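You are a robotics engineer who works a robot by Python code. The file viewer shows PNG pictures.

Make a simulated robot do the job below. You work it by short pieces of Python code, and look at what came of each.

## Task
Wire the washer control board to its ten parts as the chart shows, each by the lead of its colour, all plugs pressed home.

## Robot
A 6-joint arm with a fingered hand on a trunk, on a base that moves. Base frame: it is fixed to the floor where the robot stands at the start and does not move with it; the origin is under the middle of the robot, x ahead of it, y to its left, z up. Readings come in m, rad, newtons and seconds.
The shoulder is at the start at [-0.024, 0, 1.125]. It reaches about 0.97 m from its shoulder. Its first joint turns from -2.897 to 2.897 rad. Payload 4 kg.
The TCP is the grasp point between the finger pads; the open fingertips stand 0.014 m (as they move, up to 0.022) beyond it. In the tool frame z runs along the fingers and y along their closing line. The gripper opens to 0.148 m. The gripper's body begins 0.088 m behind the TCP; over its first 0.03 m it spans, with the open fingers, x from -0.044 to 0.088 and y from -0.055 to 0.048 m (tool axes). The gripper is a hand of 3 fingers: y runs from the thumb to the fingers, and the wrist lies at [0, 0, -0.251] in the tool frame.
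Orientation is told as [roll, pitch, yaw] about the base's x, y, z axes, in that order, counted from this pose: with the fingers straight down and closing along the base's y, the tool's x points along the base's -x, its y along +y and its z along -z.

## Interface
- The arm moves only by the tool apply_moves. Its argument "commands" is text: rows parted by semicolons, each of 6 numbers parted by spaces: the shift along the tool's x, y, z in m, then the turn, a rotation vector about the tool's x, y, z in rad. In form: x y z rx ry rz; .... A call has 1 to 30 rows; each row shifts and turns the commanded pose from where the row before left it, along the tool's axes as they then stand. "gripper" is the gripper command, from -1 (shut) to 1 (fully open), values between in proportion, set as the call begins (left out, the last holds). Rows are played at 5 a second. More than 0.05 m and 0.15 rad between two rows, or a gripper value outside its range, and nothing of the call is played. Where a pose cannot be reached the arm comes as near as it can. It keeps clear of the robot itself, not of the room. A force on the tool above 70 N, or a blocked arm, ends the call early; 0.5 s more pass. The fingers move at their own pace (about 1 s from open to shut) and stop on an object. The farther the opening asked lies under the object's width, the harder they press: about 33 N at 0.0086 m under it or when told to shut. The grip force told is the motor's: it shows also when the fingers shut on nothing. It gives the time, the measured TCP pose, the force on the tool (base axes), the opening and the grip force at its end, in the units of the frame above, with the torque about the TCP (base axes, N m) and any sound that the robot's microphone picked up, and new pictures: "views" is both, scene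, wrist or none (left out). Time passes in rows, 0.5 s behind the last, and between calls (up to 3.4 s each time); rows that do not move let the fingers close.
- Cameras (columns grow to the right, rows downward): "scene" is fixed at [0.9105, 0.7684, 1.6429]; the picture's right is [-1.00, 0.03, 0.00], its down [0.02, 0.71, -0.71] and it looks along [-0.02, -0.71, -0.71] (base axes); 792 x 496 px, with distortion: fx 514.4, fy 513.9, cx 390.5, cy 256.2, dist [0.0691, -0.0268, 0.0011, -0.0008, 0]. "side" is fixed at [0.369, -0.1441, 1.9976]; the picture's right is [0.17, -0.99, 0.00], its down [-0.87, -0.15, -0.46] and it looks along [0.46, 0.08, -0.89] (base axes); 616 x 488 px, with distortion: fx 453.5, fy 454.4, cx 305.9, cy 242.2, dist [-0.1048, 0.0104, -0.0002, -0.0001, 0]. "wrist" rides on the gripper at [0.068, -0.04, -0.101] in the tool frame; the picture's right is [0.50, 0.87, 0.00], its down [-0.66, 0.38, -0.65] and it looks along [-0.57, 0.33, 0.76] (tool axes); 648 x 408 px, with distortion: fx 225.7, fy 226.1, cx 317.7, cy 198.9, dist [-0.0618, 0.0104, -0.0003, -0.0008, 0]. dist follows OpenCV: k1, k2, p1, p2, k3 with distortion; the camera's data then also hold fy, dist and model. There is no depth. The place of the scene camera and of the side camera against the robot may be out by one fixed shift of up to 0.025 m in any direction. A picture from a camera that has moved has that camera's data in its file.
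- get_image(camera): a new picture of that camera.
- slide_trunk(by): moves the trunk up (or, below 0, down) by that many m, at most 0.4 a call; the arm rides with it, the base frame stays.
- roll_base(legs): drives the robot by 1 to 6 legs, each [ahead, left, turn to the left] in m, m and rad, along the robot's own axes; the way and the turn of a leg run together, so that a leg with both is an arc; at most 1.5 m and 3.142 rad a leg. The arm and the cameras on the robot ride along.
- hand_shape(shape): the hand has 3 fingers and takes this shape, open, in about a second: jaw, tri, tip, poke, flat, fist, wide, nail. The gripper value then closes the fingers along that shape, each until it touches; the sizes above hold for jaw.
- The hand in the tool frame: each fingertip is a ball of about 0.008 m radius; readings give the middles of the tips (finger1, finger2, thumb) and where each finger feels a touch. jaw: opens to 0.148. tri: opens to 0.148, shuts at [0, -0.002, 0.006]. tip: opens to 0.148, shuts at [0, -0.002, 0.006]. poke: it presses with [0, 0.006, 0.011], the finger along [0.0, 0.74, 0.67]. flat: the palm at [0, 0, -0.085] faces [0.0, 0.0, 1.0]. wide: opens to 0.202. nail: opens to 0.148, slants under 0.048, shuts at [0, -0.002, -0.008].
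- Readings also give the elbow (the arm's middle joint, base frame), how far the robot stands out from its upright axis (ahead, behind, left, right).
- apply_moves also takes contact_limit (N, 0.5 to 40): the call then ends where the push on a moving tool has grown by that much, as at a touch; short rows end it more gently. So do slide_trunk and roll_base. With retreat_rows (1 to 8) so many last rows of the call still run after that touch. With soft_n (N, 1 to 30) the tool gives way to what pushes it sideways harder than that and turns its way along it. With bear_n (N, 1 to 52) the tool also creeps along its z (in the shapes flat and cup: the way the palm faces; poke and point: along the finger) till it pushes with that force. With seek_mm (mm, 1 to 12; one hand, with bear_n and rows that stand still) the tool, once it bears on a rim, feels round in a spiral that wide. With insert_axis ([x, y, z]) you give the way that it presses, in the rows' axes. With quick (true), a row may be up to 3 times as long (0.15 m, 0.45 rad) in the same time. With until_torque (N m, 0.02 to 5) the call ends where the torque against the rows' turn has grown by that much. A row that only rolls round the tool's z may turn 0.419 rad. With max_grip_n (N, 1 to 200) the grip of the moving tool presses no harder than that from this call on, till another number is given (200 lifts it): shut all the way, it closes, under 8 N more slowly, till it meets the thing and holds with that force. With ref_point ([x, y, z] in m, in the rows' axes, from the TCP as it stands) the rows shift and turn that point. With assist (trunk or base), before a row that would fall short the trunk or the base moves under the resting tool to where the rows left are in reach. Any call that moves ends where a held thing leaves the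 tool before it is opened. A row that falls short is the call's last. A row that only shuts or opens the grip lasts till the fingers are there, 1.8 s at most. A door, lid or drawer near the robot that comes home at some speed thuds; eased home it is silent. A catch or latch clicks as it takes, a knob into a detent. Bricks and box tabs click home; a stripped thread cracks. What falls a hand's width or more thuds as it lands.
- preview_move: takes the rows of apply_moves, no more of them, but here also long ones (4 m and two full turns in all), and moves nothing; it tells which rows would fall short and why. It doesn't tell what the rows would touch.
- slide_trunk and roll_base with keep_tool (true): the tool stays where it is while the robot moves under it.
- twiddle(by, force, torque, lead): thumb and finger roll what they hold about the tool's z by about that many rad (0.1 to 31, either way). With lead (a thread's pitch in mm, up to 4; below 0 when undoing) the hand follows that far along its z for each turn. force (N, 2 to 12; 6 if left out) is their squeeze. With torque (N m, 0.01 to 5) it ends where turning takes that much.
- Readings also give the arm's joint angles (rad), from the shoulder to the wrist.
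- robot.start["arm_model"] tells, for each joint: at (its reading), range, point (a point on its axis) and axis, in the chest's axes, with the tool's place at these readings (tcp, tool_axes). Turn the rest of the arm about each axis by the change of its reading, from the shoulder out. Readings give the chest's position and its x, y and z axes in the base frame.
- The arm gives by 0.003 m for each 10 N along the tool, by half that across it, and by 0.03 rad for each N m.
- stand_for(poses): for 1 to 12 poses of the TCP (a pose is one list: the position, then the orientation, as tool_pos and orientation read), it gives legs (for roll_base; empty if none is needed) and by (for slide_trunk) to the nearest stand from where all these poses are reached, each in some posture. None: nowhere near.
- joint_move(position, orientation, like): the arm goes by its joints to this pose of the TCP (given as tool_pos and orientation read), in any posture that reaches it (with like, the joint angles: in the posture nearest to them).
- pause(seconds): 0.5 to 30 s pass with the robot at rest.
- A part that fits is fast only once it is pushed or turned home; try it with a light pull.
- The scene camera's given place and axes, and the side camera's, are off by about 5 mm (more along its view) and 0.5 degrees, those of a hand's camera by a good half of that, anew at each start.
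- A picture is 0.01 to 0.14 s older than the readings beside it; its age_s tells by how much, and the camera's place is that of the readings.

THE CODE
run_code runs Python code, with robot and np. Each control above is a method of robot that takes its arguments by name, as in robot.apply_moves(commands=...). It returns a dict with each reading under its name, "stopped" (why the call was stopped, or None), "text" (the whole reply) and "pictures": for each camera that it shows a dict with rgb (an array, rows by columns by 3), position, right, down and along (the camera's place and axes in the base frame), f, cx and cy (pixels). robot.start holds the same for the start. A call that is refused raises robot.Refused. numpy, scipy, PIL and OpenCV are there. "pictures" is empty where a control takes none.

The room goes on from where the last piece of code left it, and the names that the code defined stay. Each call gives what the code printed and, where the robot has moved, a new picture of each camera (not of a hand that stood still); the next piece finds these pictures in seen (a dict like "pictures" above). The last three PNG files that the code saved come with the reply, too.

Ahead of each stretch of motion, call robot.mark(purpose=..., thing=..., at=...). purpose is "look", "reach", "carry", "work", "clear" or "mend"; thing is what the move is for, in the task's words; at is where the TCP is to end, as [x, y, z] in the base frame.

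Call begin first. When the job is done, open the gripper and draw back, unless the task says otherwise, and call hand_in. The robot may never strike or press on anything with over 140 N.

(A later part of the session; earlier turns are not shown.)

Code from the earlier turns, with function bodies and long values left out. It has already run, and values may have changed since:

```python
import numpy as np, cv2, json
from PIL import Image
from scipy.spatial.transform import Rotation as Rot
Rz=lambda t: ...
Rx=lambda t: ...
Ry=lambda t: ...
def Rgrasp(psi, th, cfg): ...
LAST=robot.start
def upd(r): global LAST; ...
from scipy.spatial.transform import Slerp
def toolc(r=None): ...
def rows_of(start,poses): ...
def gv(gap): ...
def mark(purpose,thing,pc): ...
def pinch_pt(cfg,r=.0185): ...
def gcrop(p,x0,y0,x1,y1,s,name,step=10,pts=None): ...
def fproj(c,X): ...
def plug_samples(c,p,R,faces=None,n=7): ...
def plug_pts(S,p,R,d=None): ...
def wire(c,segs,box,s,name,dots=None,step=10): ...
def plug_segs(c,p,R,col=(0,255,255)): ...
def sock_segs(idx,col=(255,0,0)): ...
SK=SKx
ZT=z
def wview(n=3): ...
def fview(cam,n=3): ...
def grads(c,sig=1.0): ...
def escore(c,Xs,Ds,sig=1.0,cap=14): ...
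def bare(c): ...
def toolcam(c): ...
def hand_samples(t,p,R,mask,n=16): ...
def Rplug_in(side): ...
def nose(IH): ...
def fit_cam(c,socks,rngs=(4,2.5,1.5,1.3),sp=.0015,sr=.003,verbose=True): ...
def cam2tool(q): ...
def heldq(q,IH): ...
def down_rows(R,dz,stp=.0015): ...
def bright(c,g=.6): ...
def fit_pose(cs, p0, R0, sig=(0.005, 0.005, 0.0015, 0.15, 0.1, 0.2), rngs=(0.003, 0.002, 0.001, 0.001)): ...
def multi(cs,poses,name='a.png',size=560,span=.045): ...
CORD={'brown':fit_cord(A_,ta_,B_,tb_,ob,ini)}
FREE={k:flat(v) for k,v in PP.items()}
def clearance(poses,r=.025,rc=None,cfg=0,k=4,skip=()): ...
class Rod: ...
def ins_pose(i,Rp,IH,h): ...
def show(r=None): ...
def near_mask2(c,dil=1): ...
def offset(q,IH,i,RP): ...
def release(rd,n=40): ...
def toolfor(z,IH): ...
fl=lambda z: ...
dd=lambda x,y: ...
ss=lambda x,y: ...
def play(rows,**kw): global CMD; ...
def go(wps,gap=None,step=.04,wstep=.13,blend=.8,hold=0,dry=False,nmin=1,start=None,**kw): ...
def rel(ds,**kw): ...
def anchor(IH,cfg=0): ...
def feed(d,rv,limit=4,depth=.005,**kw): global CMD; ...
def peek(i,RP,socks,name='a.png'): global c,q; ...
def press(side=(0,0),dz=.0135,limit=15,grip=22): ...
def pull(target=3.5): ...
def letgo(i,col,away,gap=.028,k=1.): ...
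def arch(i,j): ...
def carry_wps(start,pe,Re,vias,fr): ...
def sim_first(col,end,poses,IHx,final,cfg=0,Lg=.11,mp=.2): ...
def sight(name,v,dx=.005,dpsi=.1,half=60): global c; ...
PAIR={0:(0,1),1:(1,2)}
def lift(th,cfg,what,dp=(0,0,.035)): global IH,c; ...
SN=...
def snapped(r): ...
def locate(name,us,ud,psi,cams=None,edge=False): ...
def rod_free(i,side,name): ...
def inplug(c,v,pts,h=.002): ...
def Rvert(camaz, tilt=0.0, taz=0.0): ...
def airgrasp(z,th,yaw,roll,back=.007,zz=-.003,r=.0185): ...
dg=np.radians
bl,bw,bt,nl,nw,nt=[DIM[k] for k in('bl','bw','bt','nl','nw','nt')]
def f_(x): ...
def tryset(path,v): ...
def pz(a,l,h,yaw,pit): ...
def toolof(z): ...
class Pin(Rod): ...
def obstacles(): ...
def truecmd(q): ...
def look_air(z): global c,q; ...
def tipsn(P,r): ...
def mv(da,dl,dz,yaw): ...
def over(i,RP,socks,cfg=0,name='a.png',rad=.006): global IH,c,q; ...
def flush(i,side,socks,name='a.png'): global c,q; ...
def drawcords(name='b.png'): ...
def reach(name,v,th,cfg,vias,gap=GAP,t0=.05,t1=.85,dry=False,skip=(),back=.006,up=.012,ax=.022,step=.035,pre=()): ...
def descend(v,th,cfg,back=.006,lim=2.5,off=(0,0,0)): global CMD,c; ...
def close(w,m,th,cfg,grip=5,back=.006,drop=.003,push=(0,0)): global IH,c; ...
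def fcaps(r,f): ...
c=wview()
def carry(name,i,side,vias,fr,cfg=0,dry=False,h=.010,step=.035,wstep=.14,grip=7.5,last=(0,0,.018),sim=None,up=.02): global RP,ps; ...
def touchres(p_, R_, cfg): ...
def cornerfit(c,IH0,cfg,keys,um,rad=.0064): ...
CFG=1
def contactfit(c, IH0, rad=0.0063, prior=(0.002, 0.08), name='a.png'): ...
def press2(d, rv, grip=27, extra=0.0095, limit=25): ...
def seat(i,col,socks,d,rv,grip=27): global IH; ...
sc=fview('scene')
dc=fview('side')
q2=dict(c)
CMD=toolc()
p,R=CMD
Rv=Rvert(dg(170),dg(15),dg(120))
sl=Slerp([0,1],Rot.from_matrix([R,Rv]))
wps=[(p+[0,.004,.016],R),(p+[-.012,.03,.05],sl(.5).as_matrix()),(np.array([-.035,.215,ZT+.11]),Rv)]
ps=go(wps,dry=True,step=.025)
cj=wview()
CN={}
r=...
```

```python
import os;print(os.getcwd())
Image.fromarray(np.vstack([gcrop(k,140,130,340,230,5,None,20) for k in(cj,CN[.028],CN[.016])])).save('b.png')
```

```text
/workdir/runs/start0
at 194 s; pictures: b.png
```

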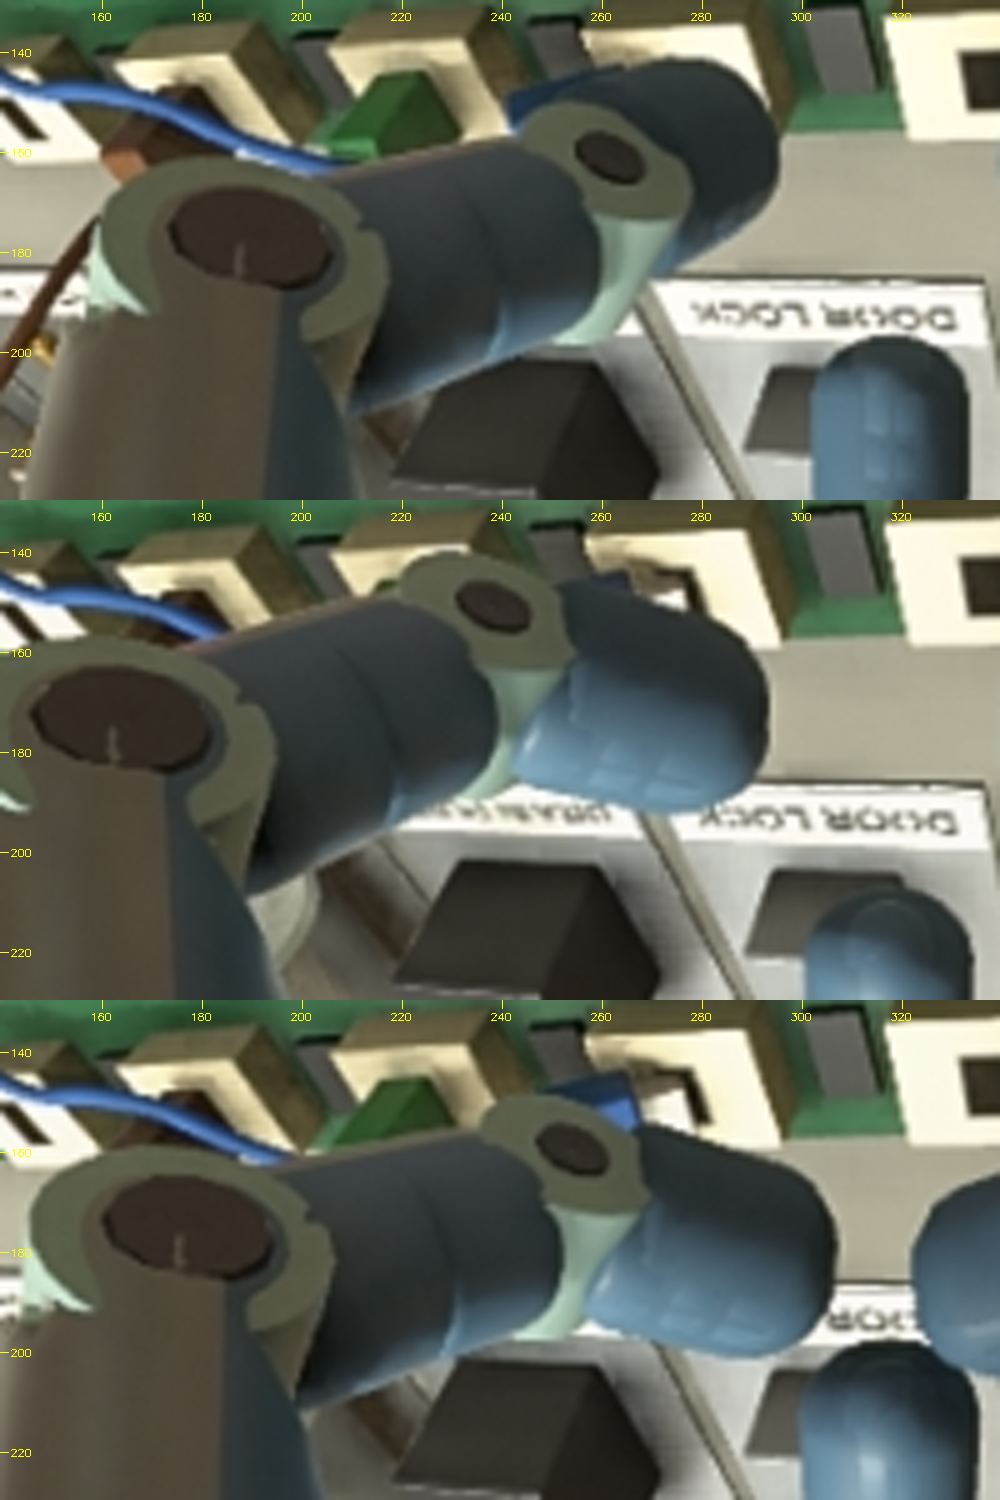

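```python
c=wview();sc=fview('scene');dc=fview('side');q=fit_cam(c,[0,1,2,3,4])
a1=gcrop(dc,262,212,322,262,10,None);q2=dict(q);q2['rgb']=bright(q,.7);a2=gcrop(q2,230,120,305,182,8,None)
Image.fromarray(np.hstack([a1[:496],a2[:496]])).save('a.png');gcrop(sc,420,150,510,230,9,'b.png')
```

```text
cam fit mm [-0.2977 -0.5476 -0.0139] rot [-0.0014 -0.0001 -0.0001] n 169 rms 0.58
at 194 s; pictures: a.png, b.png
```

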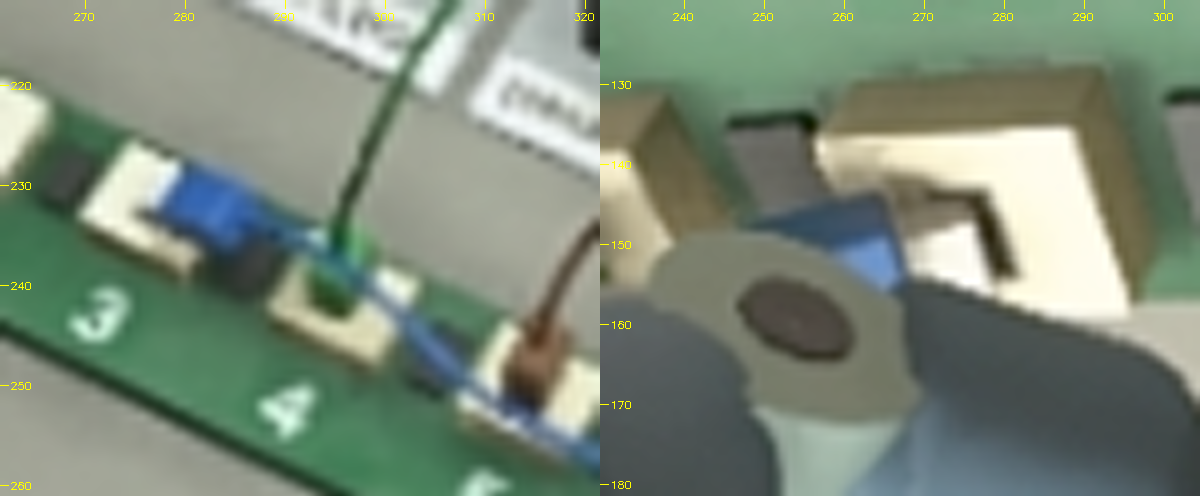

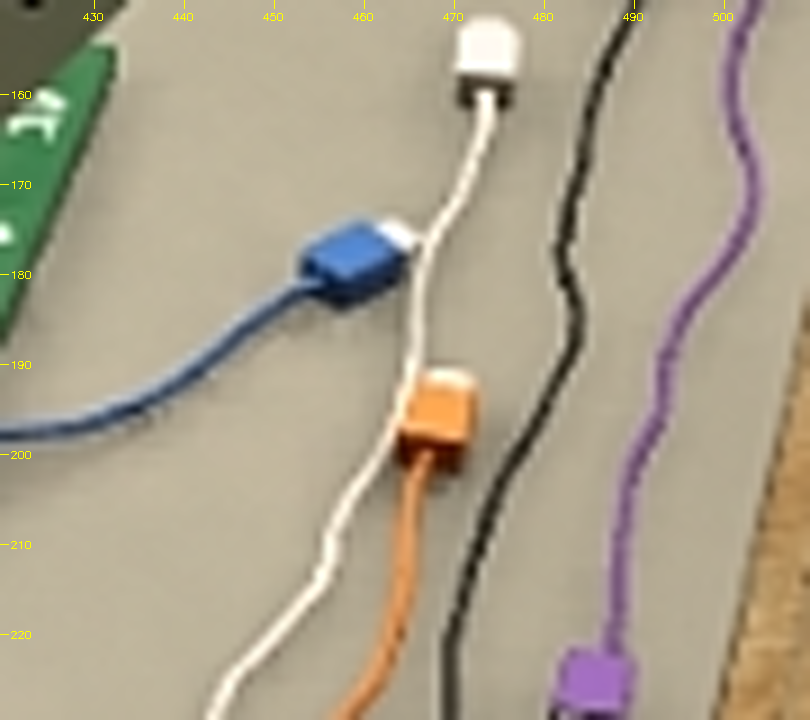

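```python
best=(-1,)
for pit in np.arange(10,61,5):
  for yaw in(-8,0,8):
    R=Rz(dg(90+yaw))@Ry(dg(pit));p0=SK[2]+[0,.001,.001]-R@[bl/2+nl,0,0]
    G=np.array([(a,b,h) for a in np.arange(-.003,.0031,.001) for b in np.arange(-.003,.0031,.001) for h in np.arange(-.003,.0031,.001)]);s_=0
    for k in(q,dc):
        S=plug_samples(k if k is q else bare(k),p0,R)
        if k is q: Xp,Dv=plug_pts(S,p0,R);u=fproj(q,Xp);S=S[(u[:,1]<149+np.clip(u[:,0]-250,0,99)*.3)]
        Xp,Dv=plug_pts(S,p0,R);s_=s_+escore(k,Xp[None]+G[:,None],np.broadcast_to(Dv,(len(G),)+Dv.shape),sig=.7,cap=30)
    if s_.max()>best[0]: best=(s_.max(),p0+G[s_.argmax()],R,pit,yaw)
print(best[0],best[1]-[0,0,ZT],best[3:]);zb=best[1:3];multi([q2,dc],[zb],size=600,span=.04)
cj2=fit_cam(cj,[0,1,2,3,4]);gcrop(cj2,0,60,300,200,4,'b.png',step=20)
```

```text
27.30966065458762 [-0.     0.134  0.037] (np.int64(25), 0)
cam fit mm [ 0.2515 -0.8068 -0.0628] rot [-0.0003 -0.0007  0.0011] n 126 rms 0.53
at 194 s; pictures: a.png, b.png
```

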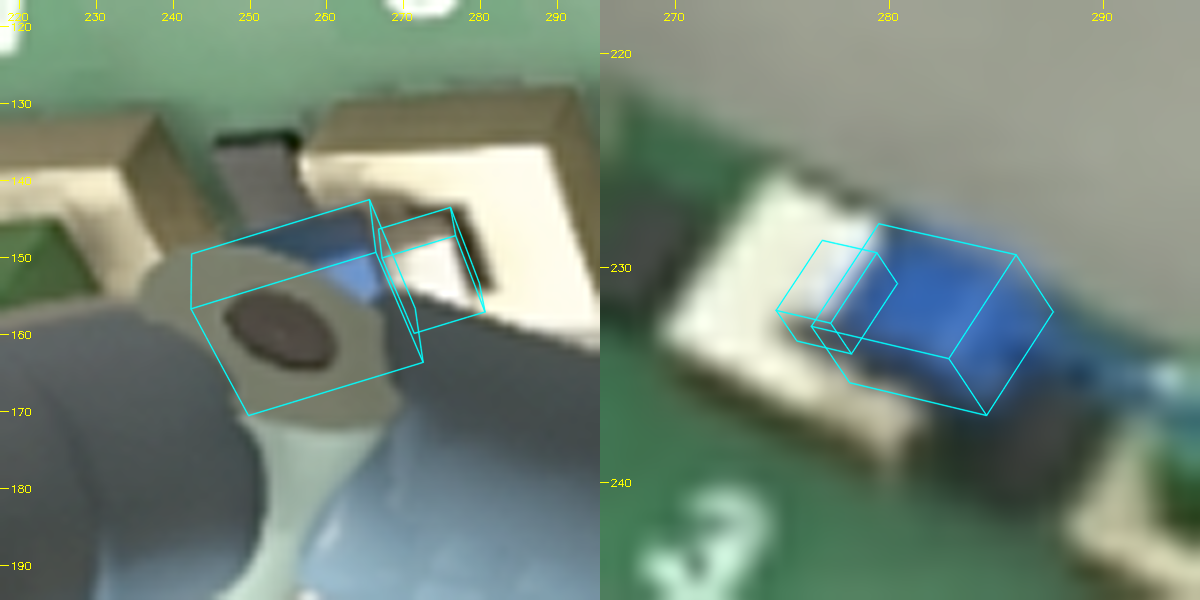

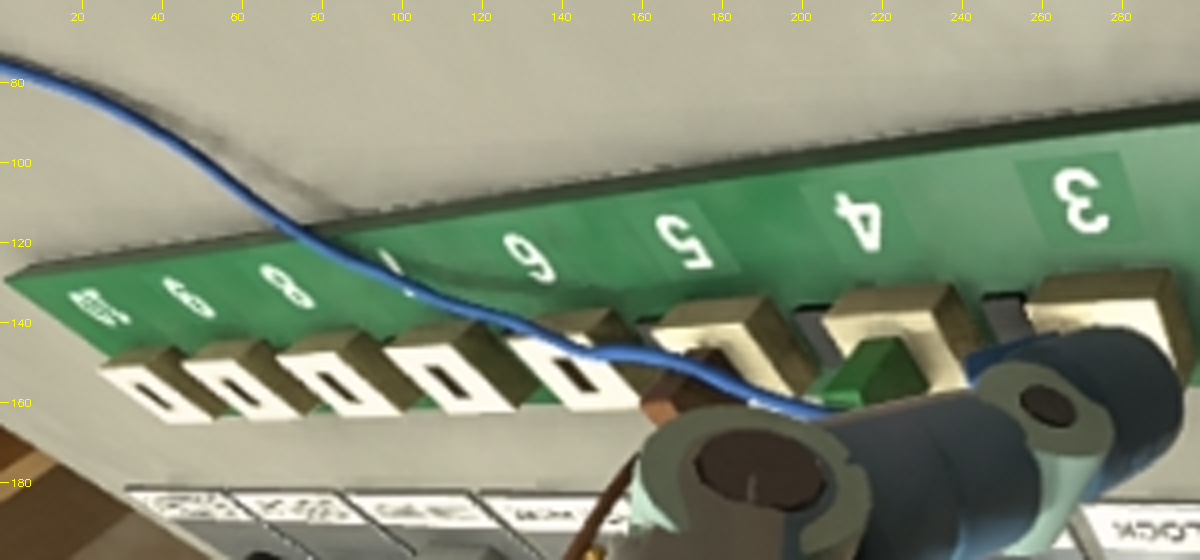

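```python
def airgrasp(z,th,yaw,roll,back=.013,zz=-.001,r=.0175,cfg=0):
    R=Rz(yaw)@z[1]@Rx(roll)@Rgrasp(0,th,cfg);return z[0]+z[1]@[-back,0,zz]-R@pinch_pt(cfg,r),R
FREE['blueL']=zb;CORD.pop('blue',None)
for th in(45,50,55):
  for roll in(0,-12):
    pg,Rg=airgrasp(zb,dg(th),0,dg(roll),cfg=1);print(th,roll,np.round(-Rg[:,2],2),clearance([(pg,Rg)],r=.022,k=5,skip=('blueL',)))
pg,Rg=airgrasp(zb,dg(50),0,0,cfg=1);hov=pg+[0,.004,.02];sl=Slerp([0,1],Rot.from_matrix([CMD[1],Rg]))
wps=[(hov+[-.008,.025,.02],sl(.6).as_matrix()),(hov,Rg)];ps=go(wps,dry=True,step=.02,wstep=.12)
for p in ps: print(clearance([p],r=.022,k=3))
```

```text
45 0 [-0.   -0.34  0.94] [((-36.6, 0, 44), 'cord green'), ((12.2, 0, 24), 'sock3'), ((12.9, 0, 12), 'sock2'), ((15.9, 0, 26), 'plug3'), ((20.2, 0, 24), 'board')]
45 -12 [-0.15 -0.35  0.93] [((-18.3, 0, 44), 'cord green'), ((8.3, 0, 24), 'sock3'), ((11.4, 0, 24), 'sock2'), ((14.0, 0, 26), 'plug3'), ((16.5, 0, 24), 'board')]
50 0 [-0.   -0.42  0.91] [((-30.5, 0, 44), 'cord green'), ((12.1, 0, 24), 'sock3'), ((12.7, 0, 12), 'sock2'), ((15.6, 0, 26), 'plug3'), ((17.2, 0, 40), 'cord brown')]
50 -12 [-0.13 -0.43  0.89] [((-17.6, 0, 44), 'cord green'), ((8.2, 0, 24), 'sock3'), ((11.2, 0, 24), 'sock2'), ((13.6, 0, 26), 'plug3'), ((16.3, 0, 24), 'board')]
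55 0 [-0.   -0.5   0.87] [((-20.4, 0, 44), 'cord green'), ((8.2, 0, 40), 'cord brown'), ((12.0, 0, 24), 'sock3'), ((12.5, 0, 12), 'sock2'), ((15.4, 0, 26), 'plug3')]
55 -12 [-0.12 -0.51  0.85] [((-12.5, 0, 44), 'cord green'), ((8.1, 0, 24), 'sock3'), ((11.0, 0, 24), 'sock2'), ((11.4, 0, 40), 'cord brown'), ((13.3, 0, 26), 'plug3')]
8 rows margin 0.65 reach 0.504 jump 0.18
[((67.5, 0, 0), 'sock1'), ((71.5, 0, 0), 'sock0'), ((76.7, 0, 0), 'board')]
[((63.1, 0, 0), 'sock1'), ((65.8, 0, 24), 'blueL'), ((68.8, 0, 12), 'sock2')]
[((52.5, 0, 40), 'cord green'), ((53.6, 0, 12), 'blueL'), ((59.4, 0, 0), 'sock1')]
[((26.6, 0, 40), 'cord green'), ((42.1, 0, 24), 'blueL'), ((54.2, 0, 24), 'sock2')]
[((3.5, 0, 40), 'cord green'), ((31.0, 0, 24), 'blueL'), ((46.9, 0, 24), 'sock2')]
[((-7.7, 0, 40), 'cord green'), ((20.5, 0, 12), 'blueL'), ((38.0, 0, 24), 'plug3')]
[((-23.9, 0, 44), 'cord green'), ((11.5, 0, 12), 'blueL'), ((27.7, 0, 25), 'plug3')]
[((-28.6, 0, 44), 'cord green'), ((8.8, 0, 12), 'blueL'), ((22.7, 0, 25), 'plug3')]
at 194 s; pictures: none, as the robot has not moved
```

```python
mark('mend','blue plug that slipped out',hov);r=upd(robot.hand_shape(shape='jaw'))
pg,Rg=airgrasp(zb,dg(52),0,dg(-5),cfg=1);hov=pg+[0,.004,.02];sl=Slerp([0,1],Rot.from_matrix([CMD[1],Rg]))
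r=go([(hov+[-.012,.03,.025],sl(.5).as_matrix()),(hov,Rg)],gap=.028,step=.02,wstep=.12,hold=2)
def look_air(z,socks,side=True,sig=(.0015,.0015,.0015,.06,.06,.06)):
    global c,q
    c=wview();q=fit_cam(c,socks);z=fit_pose([q]+([fview('side')] if side else []),*z,sig=sig,rngs=(.002,.0015,.001));p,R=cam2tool(q)
    m=(np.array(LAST['fingertips'])@R.T+p-z[0])@z[1];print(np.round(m*1e3,1).tolist(),'theta %.0f'%np.degrees(np.arcsin(R[:,2]@z[1][:,0])));q2=dict(q);q2['rgb']=bright(q,.65);multi([q2],[z],size=700,span=.04);return z,m
zb,m=look_air(zb,[0,1,2,3])
```

```text
10 rows margin 0.64 reach 0.491 jump 0.20
t 197.6 tcp [0.0017 0.1299 0.9268] F [ 0.1 -0.2  0.1] gap 0.0286 grip 0.1 |  | 
    off command mm [ 2.6 -1.  -3.8]
cam fit mm [ 0.4142 -0.2074 -1.127 ] rot [ 0.0003 -0.0014  0.    ] n 134 rms 0.66
pose [0.0003 0.1331 0.0363] nose dir [ 0.0306  0.9109 -0.4114] psi 1.537 width dir [-0.9958 -0.0077 -0.0912] rms 0.92
[[-4.7, -3.4, 37.2], [-17.2, -16.8, 19.9], [-18.8, 13.0, 16.9]] theta 51
at 198 s; pictures: scene, wrist, side, a.png
```

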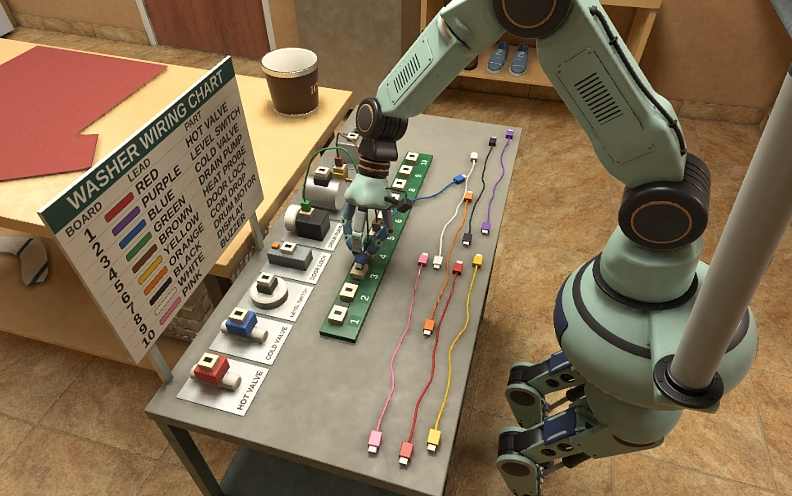

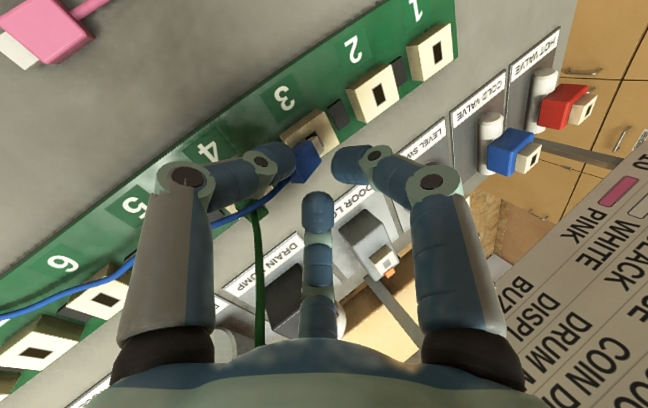

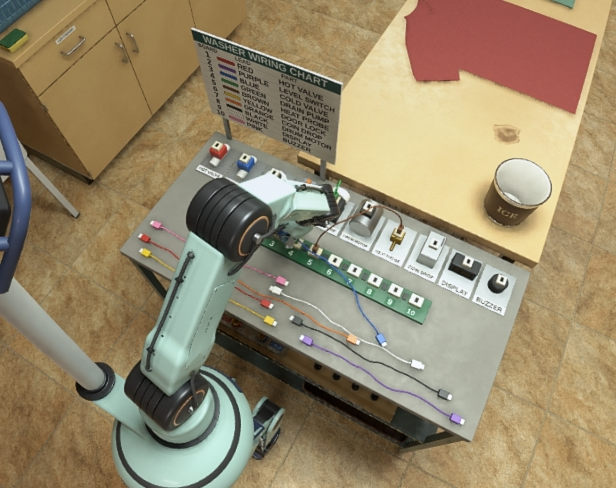

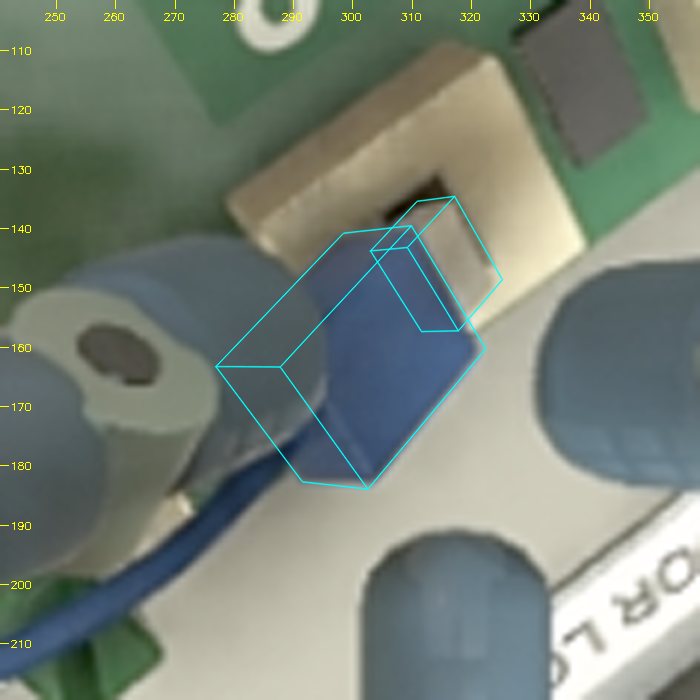

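```python
r=upd(robot.pause(seconds=.5));show();print(r['fingertips'])
c=wview();q=fit_cam(c,[0,1,2,3]);q2=dict(q);q2['rgb']=bright(q,.65);gcrop(q2,265,115,345,200,9,'b.png')
zb,m=look_air(zb,[0,1,2,3],side=False,sig=(.002,.002,.002,.1,.1,.1))
```

```text
t 198.1 tcp [0.0016 0.13   0.9268] F [ 0.1 -0.1 -0. ] gap 0.0264 grip 0.1 |  | 
[[0.0193, 0.0105, 0.0064], [-0.0193, 0.0103, 0.0059], [0.0, -0.0211, 0.0055]]
cam fit mm [ 0.3388 -0.2197 -0.99  ] rot [-0.0001 -0.0016  0.0001] n 134 rms 0.69
cam fit mm [ 0.3105 -0.2196 -0.9206] rot [-0.0004 -0.0018  0.0002] n 133 rms 0.69
pose [0.0004 0.1333 0.0363] nose dir [ 0.0834  0.8626 -0.4989] psi 1.474 width dir [-0.9947  0.0418 -0.0941] rms 0.45
[[-1.0, -1.9, 40.4], [-18.1, -23.3, 13.2], [-20.7, 13.4, 13.0]] theta 57
at 198 s; pictures: scene, wrist, side, b.png, a.png
```

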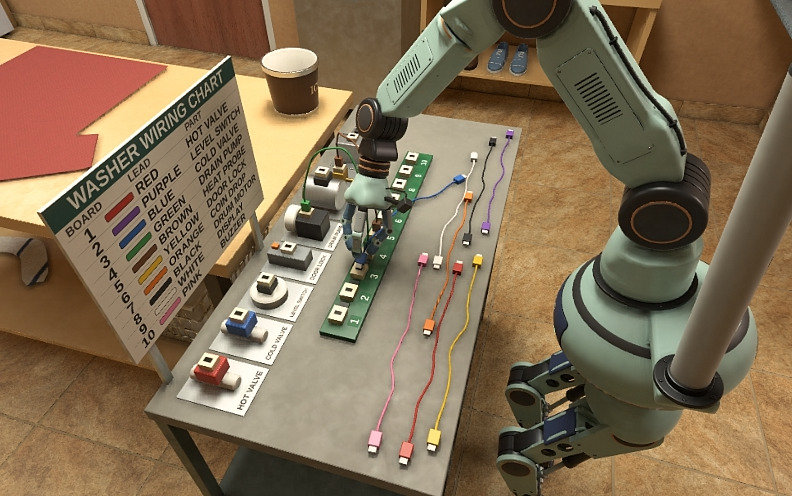

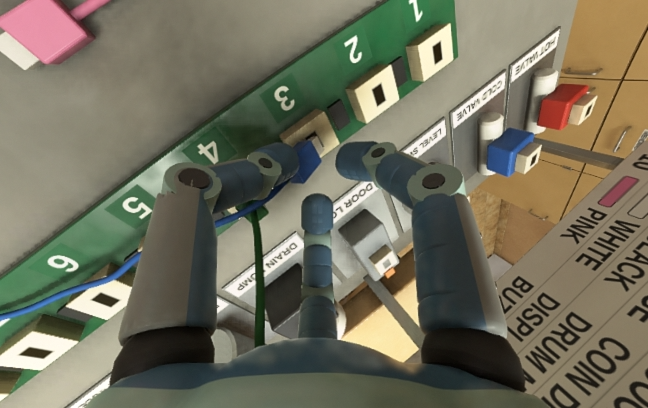

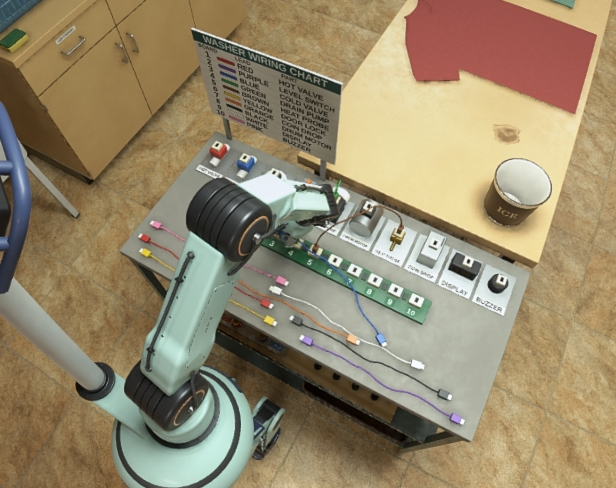

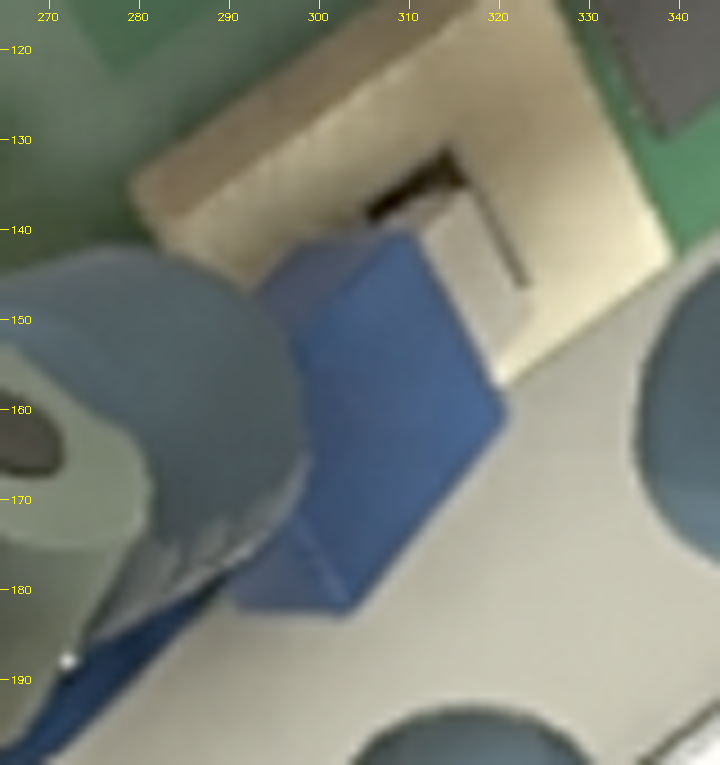

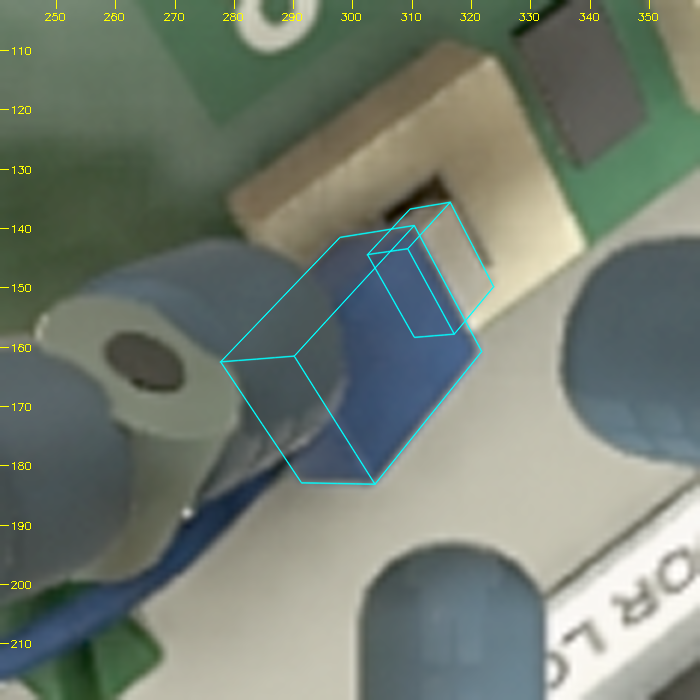

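```python
CMD=cam2tool(q);pg,Rg=airgrasp(zb,dg(57),0,0,back=.0128,zz=-.0015,r=.0165,cfg=1);print(clearance([(pg,Rg)],r=.0215,k=4,skip=('blueL',)))
r=go([(pg+zb[1][:,2]*.011,Rg),(pg,Rg)],step=.006,hold=2)
zb,m=look_air(zb,[0,1,2,3],side=False,sig=(.001,.001,.001,.05,.05,.05))
```

```text
[((-19.5, 0, 44), 'cord green'), ((10.7, 0, 24), 'sock3'), ((11.0, 0, 24), 'sock2'), ((13.0, 0, 14), 'plug3')]
7 rows margin 0.65 reach 0.488 jump 0.04
t 199.6 tcp [-0.0013  0.1271  0.9116] F [ 0.2 -0.3  0.1] gap 0.0266 grip 0.0 |  | 
    off command mm [-0.   1.   1.4]
cam fit mm [ 1.5507 -1.7483  0.2423] rot [-0.0018 -0.0015 -0.0008] n 142 rms 0.70
pose [0.0005 0.1329 0.0365] nose dir [ 0.0588  0.8866 -0.4588] psi 1.505 width dir [-0.9955  0.0179 -0.0929] rms 0.62
[[4.4, -0.3, 25.7], [-15.3, -17.8, -2.4], [-14.2, 19.0, -0.7]] theta 54
at 200 s; pictures: scene, wrist, side, a.png
```

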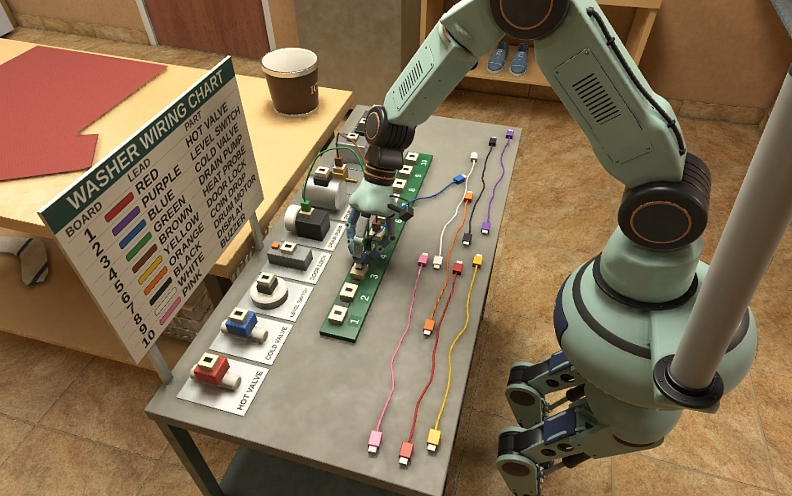

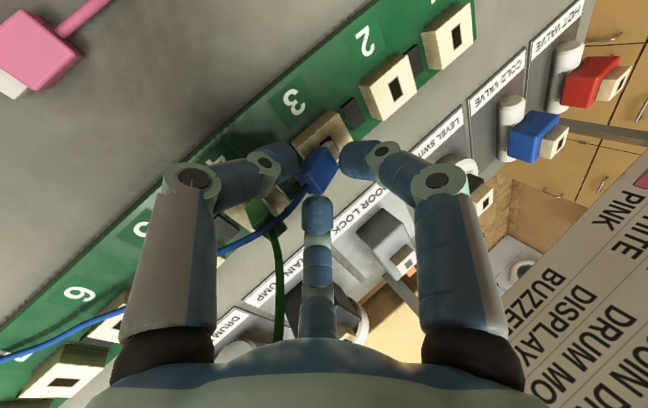

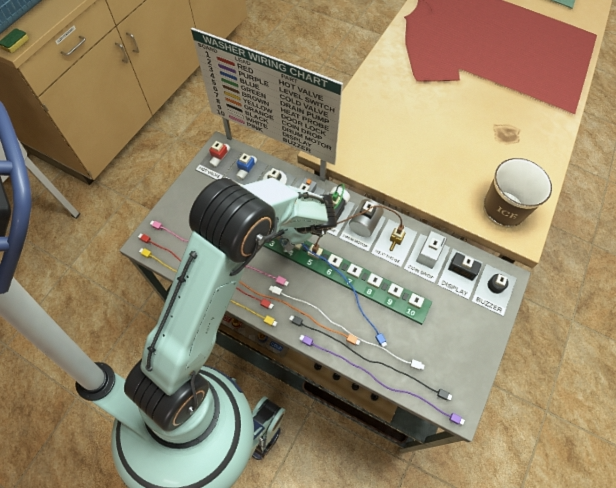

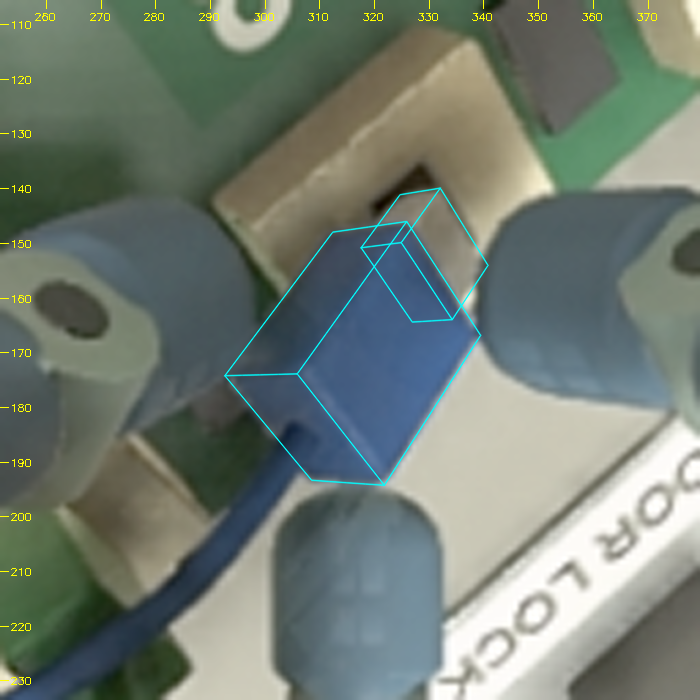

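```python
r=rel([zb[1]@[.0003,0,-.001]]+[[0,0,0]]*5,gripper=-1,max_grip_n=5.5)
c=wview();p,R=cam2tool(q);IH=contactfit(c,(R.T@(zb[0]-p),R.T@zb[1]),prior=(.003,.1))
```

```text
t 201.1 tcp [-0.0022  0.1252  0.9106] F [-0.3  0.2  0.4] gap 0.0158 grip 6.5 |  | 
    tips [[0.0083, 0.0039, 0.005], [-0.0142, 0.0095, 0.0062], [0.0, -0.0174, 0.0062]] touch [[0.0051, 0.002, 0.0118], [-0.0111, 0.0035, 0.0059], [-0.0037, -0.0123, 0.0056]]
    off command mm [-1.  -0.8  1.4]
in hand: theta 53.8 tips [[-3.0, 0.2, 13.5], [-11.7, -15.3, -1.5], [-12.6, 15.1, -1.0]] n 46 rms 0.43 moved [ 1.2  0.3 -1.4] [-0.03 -0.01 -0.03]
at 201 s; pictures: scene, wrist, side, a.png
```

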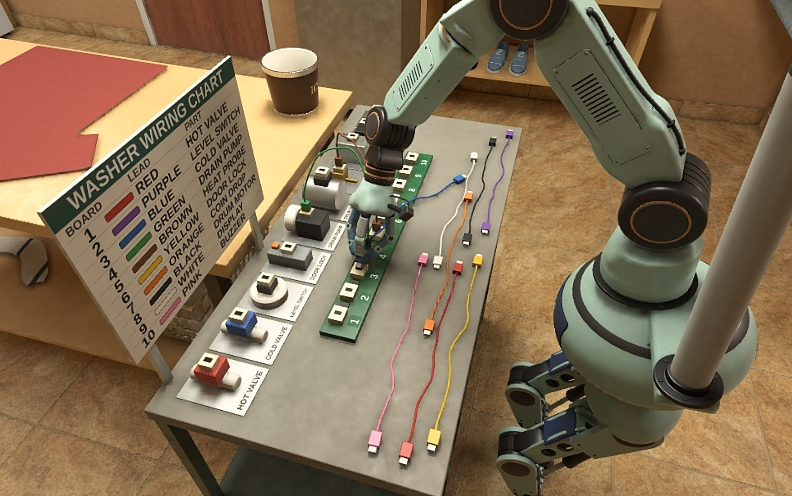

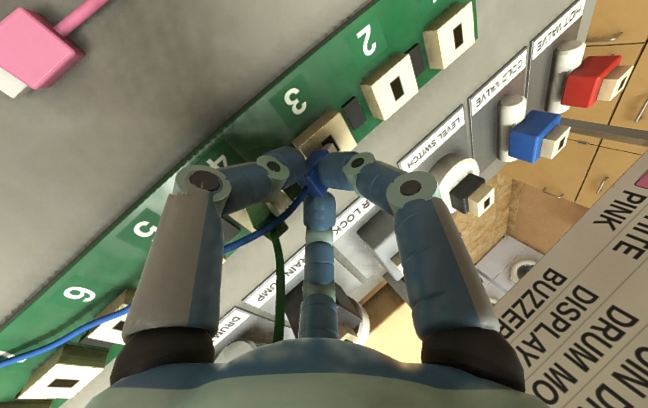

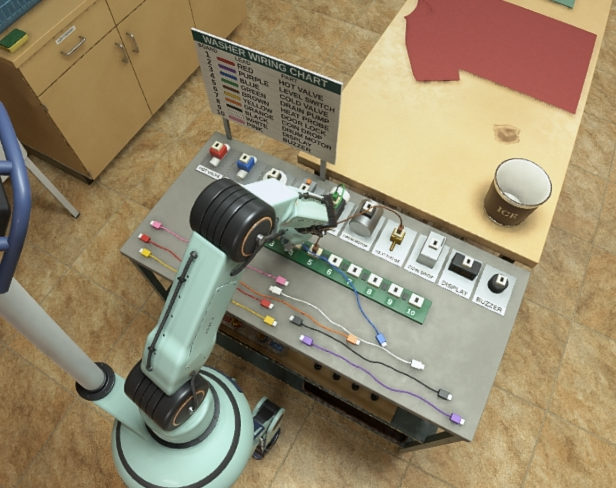

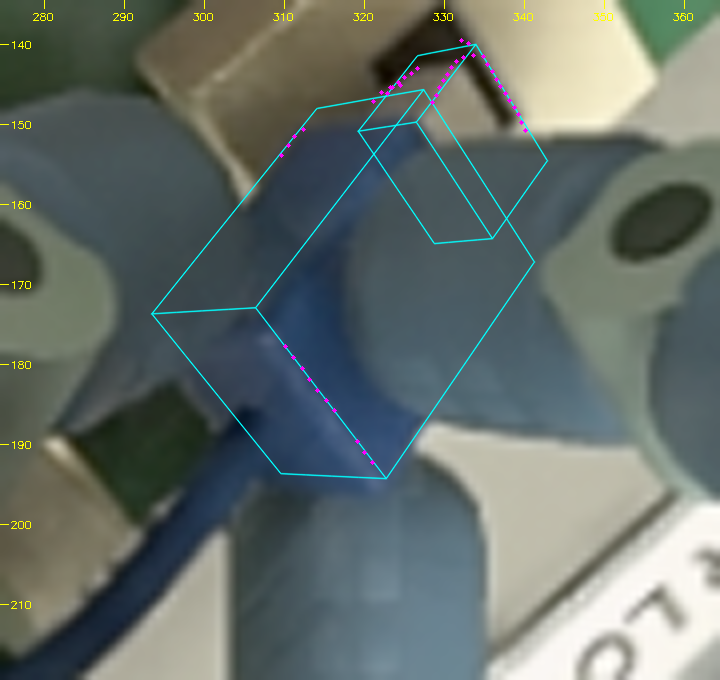

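```python
_cf=contactfit
def contactfit(c,IH0,rad=.0063,prior=(.002,.08),name='a.png',span=.004,pits=(0,)):
    t=toolcam(c);mask=near_mask2(c);gx,gy=grads(t,.8);best=(-9,);pv=np.array(LAST['fingertips'])[list(PAIR[CFG])].mean(0)
    g=np.array([(a,0,b) for a in np.arange(-span,span+1e-6,.0005) for b in np.arange(-.0015,.0016,.0005)])
    for pit in pits:
        Q=Rot.from_rotvec(IH0[1][:,1]*pit).as_matrix();z=(pv+Q@(IH0[0]-pv),Q@IH0[1])
        Xp,Dv=plug_pts(hand_samples(t,*z,mask*0,n=10),*z);Xs=(Xp[None]+(g@z[1].T)[:,None]).reshape(-1,3);Ds=np.tile(Dv,(len(g),1))
        u=fproj(t,Xs);tt=fproj(t,Xs+Ds*1e-4)-u;tt/=np.linalg.norm(tt,axis=1)[:,None];ui,vi=np.round(u).astype(int).T
        a,b=gx[vi,ui],gy[vi,ui];s=np.clip(np.linalg.norm(-a*tt[:,1:]+b*tt[:,:1],axis=1)-1.5*np.linalg.norm(a*tt[:,:1]+b*tt[:,1:],axis=1),0,7)
        s=np.where(mask[vi,ui]>0,1.5,s).reshape(len(g),-1).mean(1)-.15*((g/[.004,1,.002])**2).sum(1);j=s.argmax()
        if s[j]>best[0]: best=(s[j],(z[0]+z[1]@g[j],z[1]),g[j],pit)
    print('coarse',np.round(best[2]*1e3,1),best[3],end=' ');return _cf(c,best[1],rad,prior,name)
def over(i,RP,socks,cfg=0,name='a.png',rad=.0063,pits=(0,.05,.1,.15),span=.0015):
    global IH,q,c
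    c=wview();IH=contactfit(c,IH,rad=rad,prior=(.002,.1),name=None,pits=pits,span=span);q=fit_cam(c,socks);d,rv=offset(q,IH,i,RP);q2=dict(q);q2['rgb']=bright(q,.65)
    wire(q2,sock_segs(socks)+plug_segs(q,*heldq(q,IH)),(265,105,370,215),7,name,dots=q['dots']);return d,rv
IH=contactfit(c,(IH[0]-IH[1][:,0]*.002,IH[1]),name='b.png')
RP=Rplug_in(1);RPt=Rx(dg(10))@RP;pe,Re=ins_pose(2,RPt,IH,.006);print('tilt',np.degrees(np.arccos(-Re[2,2])));sl=Slerp([0,1],Rot.from_matrix([CMD[1],Re]))
wps=[(CMD[0]+[0,.002,.012],sl(.08).as_matrix()),(pe+[0,-.006,.005],sl(.7).as_matrix()),(pe,Re)]
ps=go(wps,dry=True,step=.012,wstep=.13);print([np.round(p+R@nose(IH)-SK[2],3).tolist() for p,R in ps])
assert np.degrees(np.arccos(-Re[2,2]))<32
mark('carry','blue plug to '+SN[2],pe);r=go(wps,step=.012,wstep=.13,hold=2,gripper=-1,max_grip_n=7.5);d,rv=over(2,RPt,[1,2,3,4])
```

```text
coarse [ 0.   0.  -0.5] 0 in hand: theta 55.3 tips [[-1.1, 0.6, 13.3], [-9.5, -15.1, -1.6], [-10.4, 15.3, -1.6]] n 63 rms 0.32 moved [ 0.2  0.4 -0.5] [0.02 0.03 0.  ]
tilt 24.67104554992043
9 rows margin 0.66 reach 0.534 jump 0.26
[[0.002, -0.001, 0.007], [0.002, 0.0, 0.011], [0.002, 0.001, 0.011], [0.002, 0.002, 0.011], [0.002, 0.002, 0.011], [0.001, 0.002, 0.011], [0.001, 0.002, 0.009], [0.0, 0.001, 0.007], [-0.0, 0.0, 0.006]]
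11 rows margin 0.66 reach 0.534 jump 0.26
t 203.4 tcp [0.0008 0.1526 0.9254] F [-0.4 -0.4  0.1] gap 0.0145 grip 5.1 |  | 
    tips [[0.0071, 0.0041, 0.0048], [-0.0142, 0.0095, 0.0062], [0.0001, -0.0157, 0.0067]] touch [[0.0023, 0.0014, 0.0082], [-0.0123, 0.004, 0.0062], [-0.0037, -0.012, 0.0066]]
    off command mm [ 0.7 -0.4  2.2]
coarse [ 1.   0.  -1.5] 0.1 in hand: theta 62.4 tips [[-5.2, 0.1, 15.3], [-11.1, -14.8, 0.1], [-11.1, 14.2, 0.7]] n 63 rms 0.60 moved [-0.3  0.2  0.8] [-0.01  0.02 -0.  ]
cam fit mm [ 0.1019 -0.7296 -1.4445] rot [ 0.0014 -0.0016  0.0002] n 83 rms 0.86
nose - slot mm [ 0.9 -4.7  3.9] plug rot [-0.116 -0.001  0.001]
at 203 s; pictures: scene, wrist, side, b.png, a.png
```

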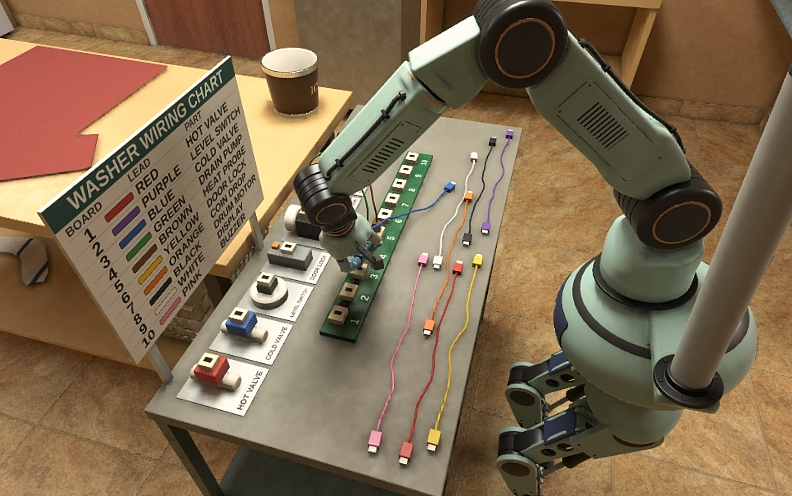

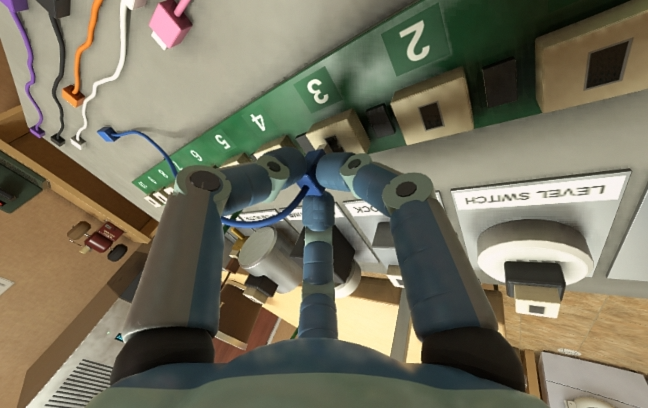

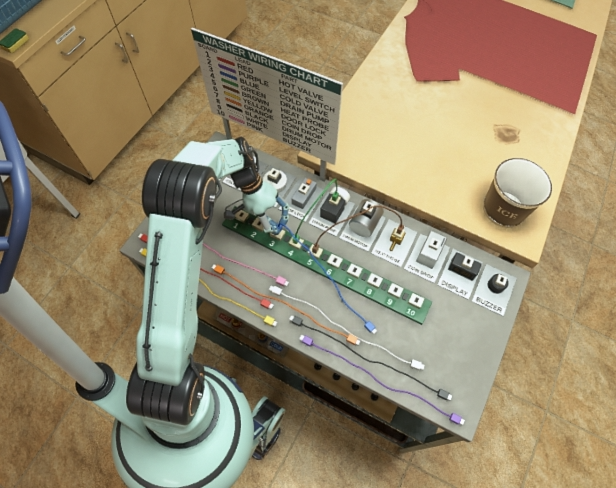

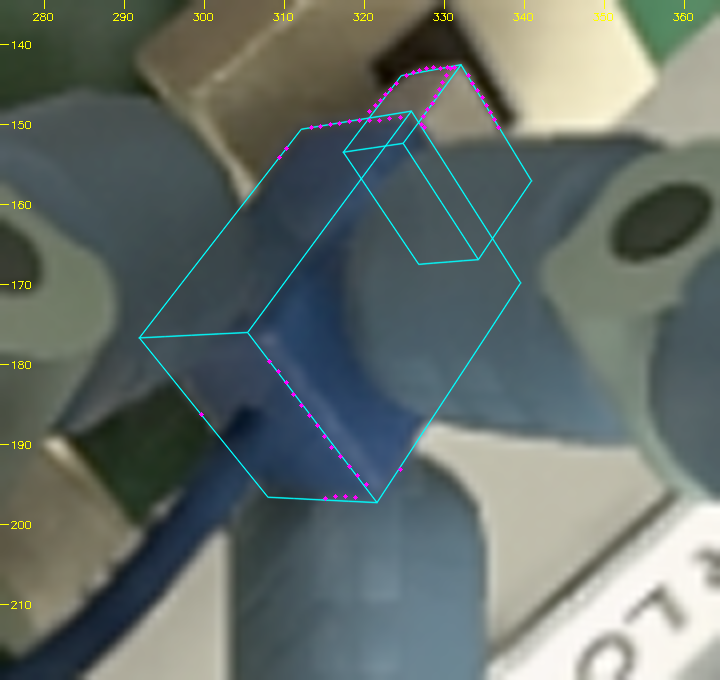

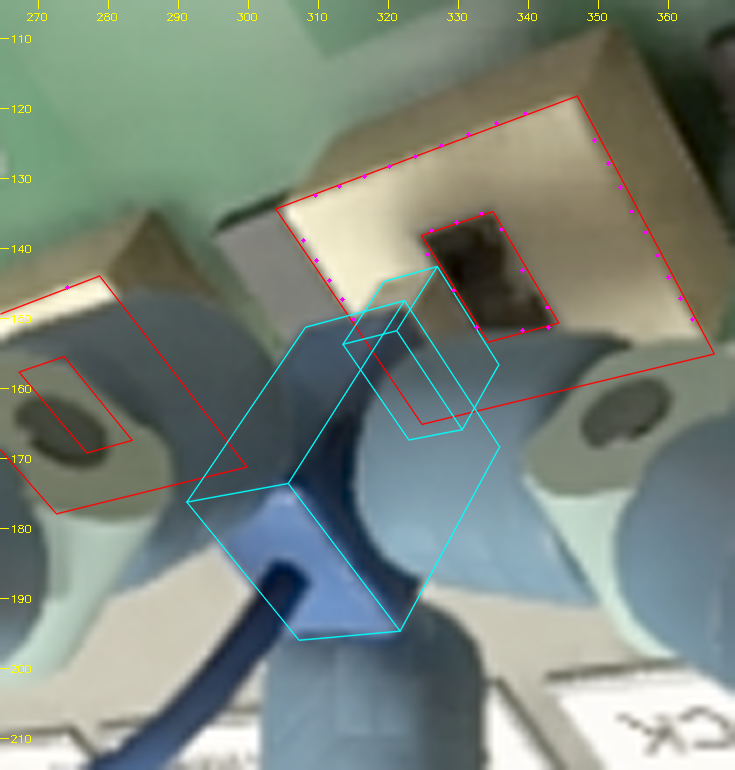

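```python
mark('work','blue plug into '+SN[2],toolc()[0]-[0,0,.013])
def feed2(d,rv,depth=.0035,limit=4,**kw):
    global CMD
    CMD=cam2tool(q);p,R=CMD;pv=p+R@nose(IH);h0=min(.003,d[2]);n=max(2,int(np.ceil(max((d[2]-h0)/.004,np.hypot(d[0],d[1])/.003))));ps=[]
    for t in np.linspace(0,1,n+1)[1:]:
        u=min(1,t*1.3);Q=Rot.from_rotvec(-rv*u).as_matrix();ps.append((pv+np.array([-d[0]*u,-d[1]*u,(h0-d[2])*t])+Q@(p-pv),Q@R))
    return play(rows_of(CMD,ps)+down_rows(ps[-1][1],h0+depth,.0017)+[np.zeros(6)],**kw)
r=feed2(d+[0,0,.0007],rv*[0,1,1]);d,rv=over(2,RP,[1,2,3,4],pits=(-.04,0,.04,.08))
```

```text
t 205.3 tcp [-0.0011  0.1574  0.9173] F [0.7 0.4 6.1] gap 0.0162 grip 8.0 |  | 
    tips [[0.0062, 0.0038, 0.0044], [-0.0132, 0.0089, 0.0054], [0.0002, -0.0167, 0.0047]] touch [[0.0019, -0.0008, 0.0074], [-0.0121, 0.0028, 0.0054], [-0.0032, -0.0118, 0.0046]]
    off command mm [-0.9 -0.8  1.9]
coarse [-1.  0. -1.] 0 in hand: theta 63.8 tips [[-4.2, -0.8, 14.1], [-9.7, -14.3, 0.3], [-10.6, 14.6, 0.8]] n 69 rms 0.62 moved [ 1.  -0.3 -1.7] [-0.01  0.02  0.02]
cam fit mm [-0.1315  0.1097  1.0233] rot [-0.001  -0.      0.0018] n 64 rms 0.76
nose - slot mm [-3.7  0.4  1.3] plug rot [0.032 0.026 0.011]
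at 205 s; pictures: scene, wrist, side, a.png
```

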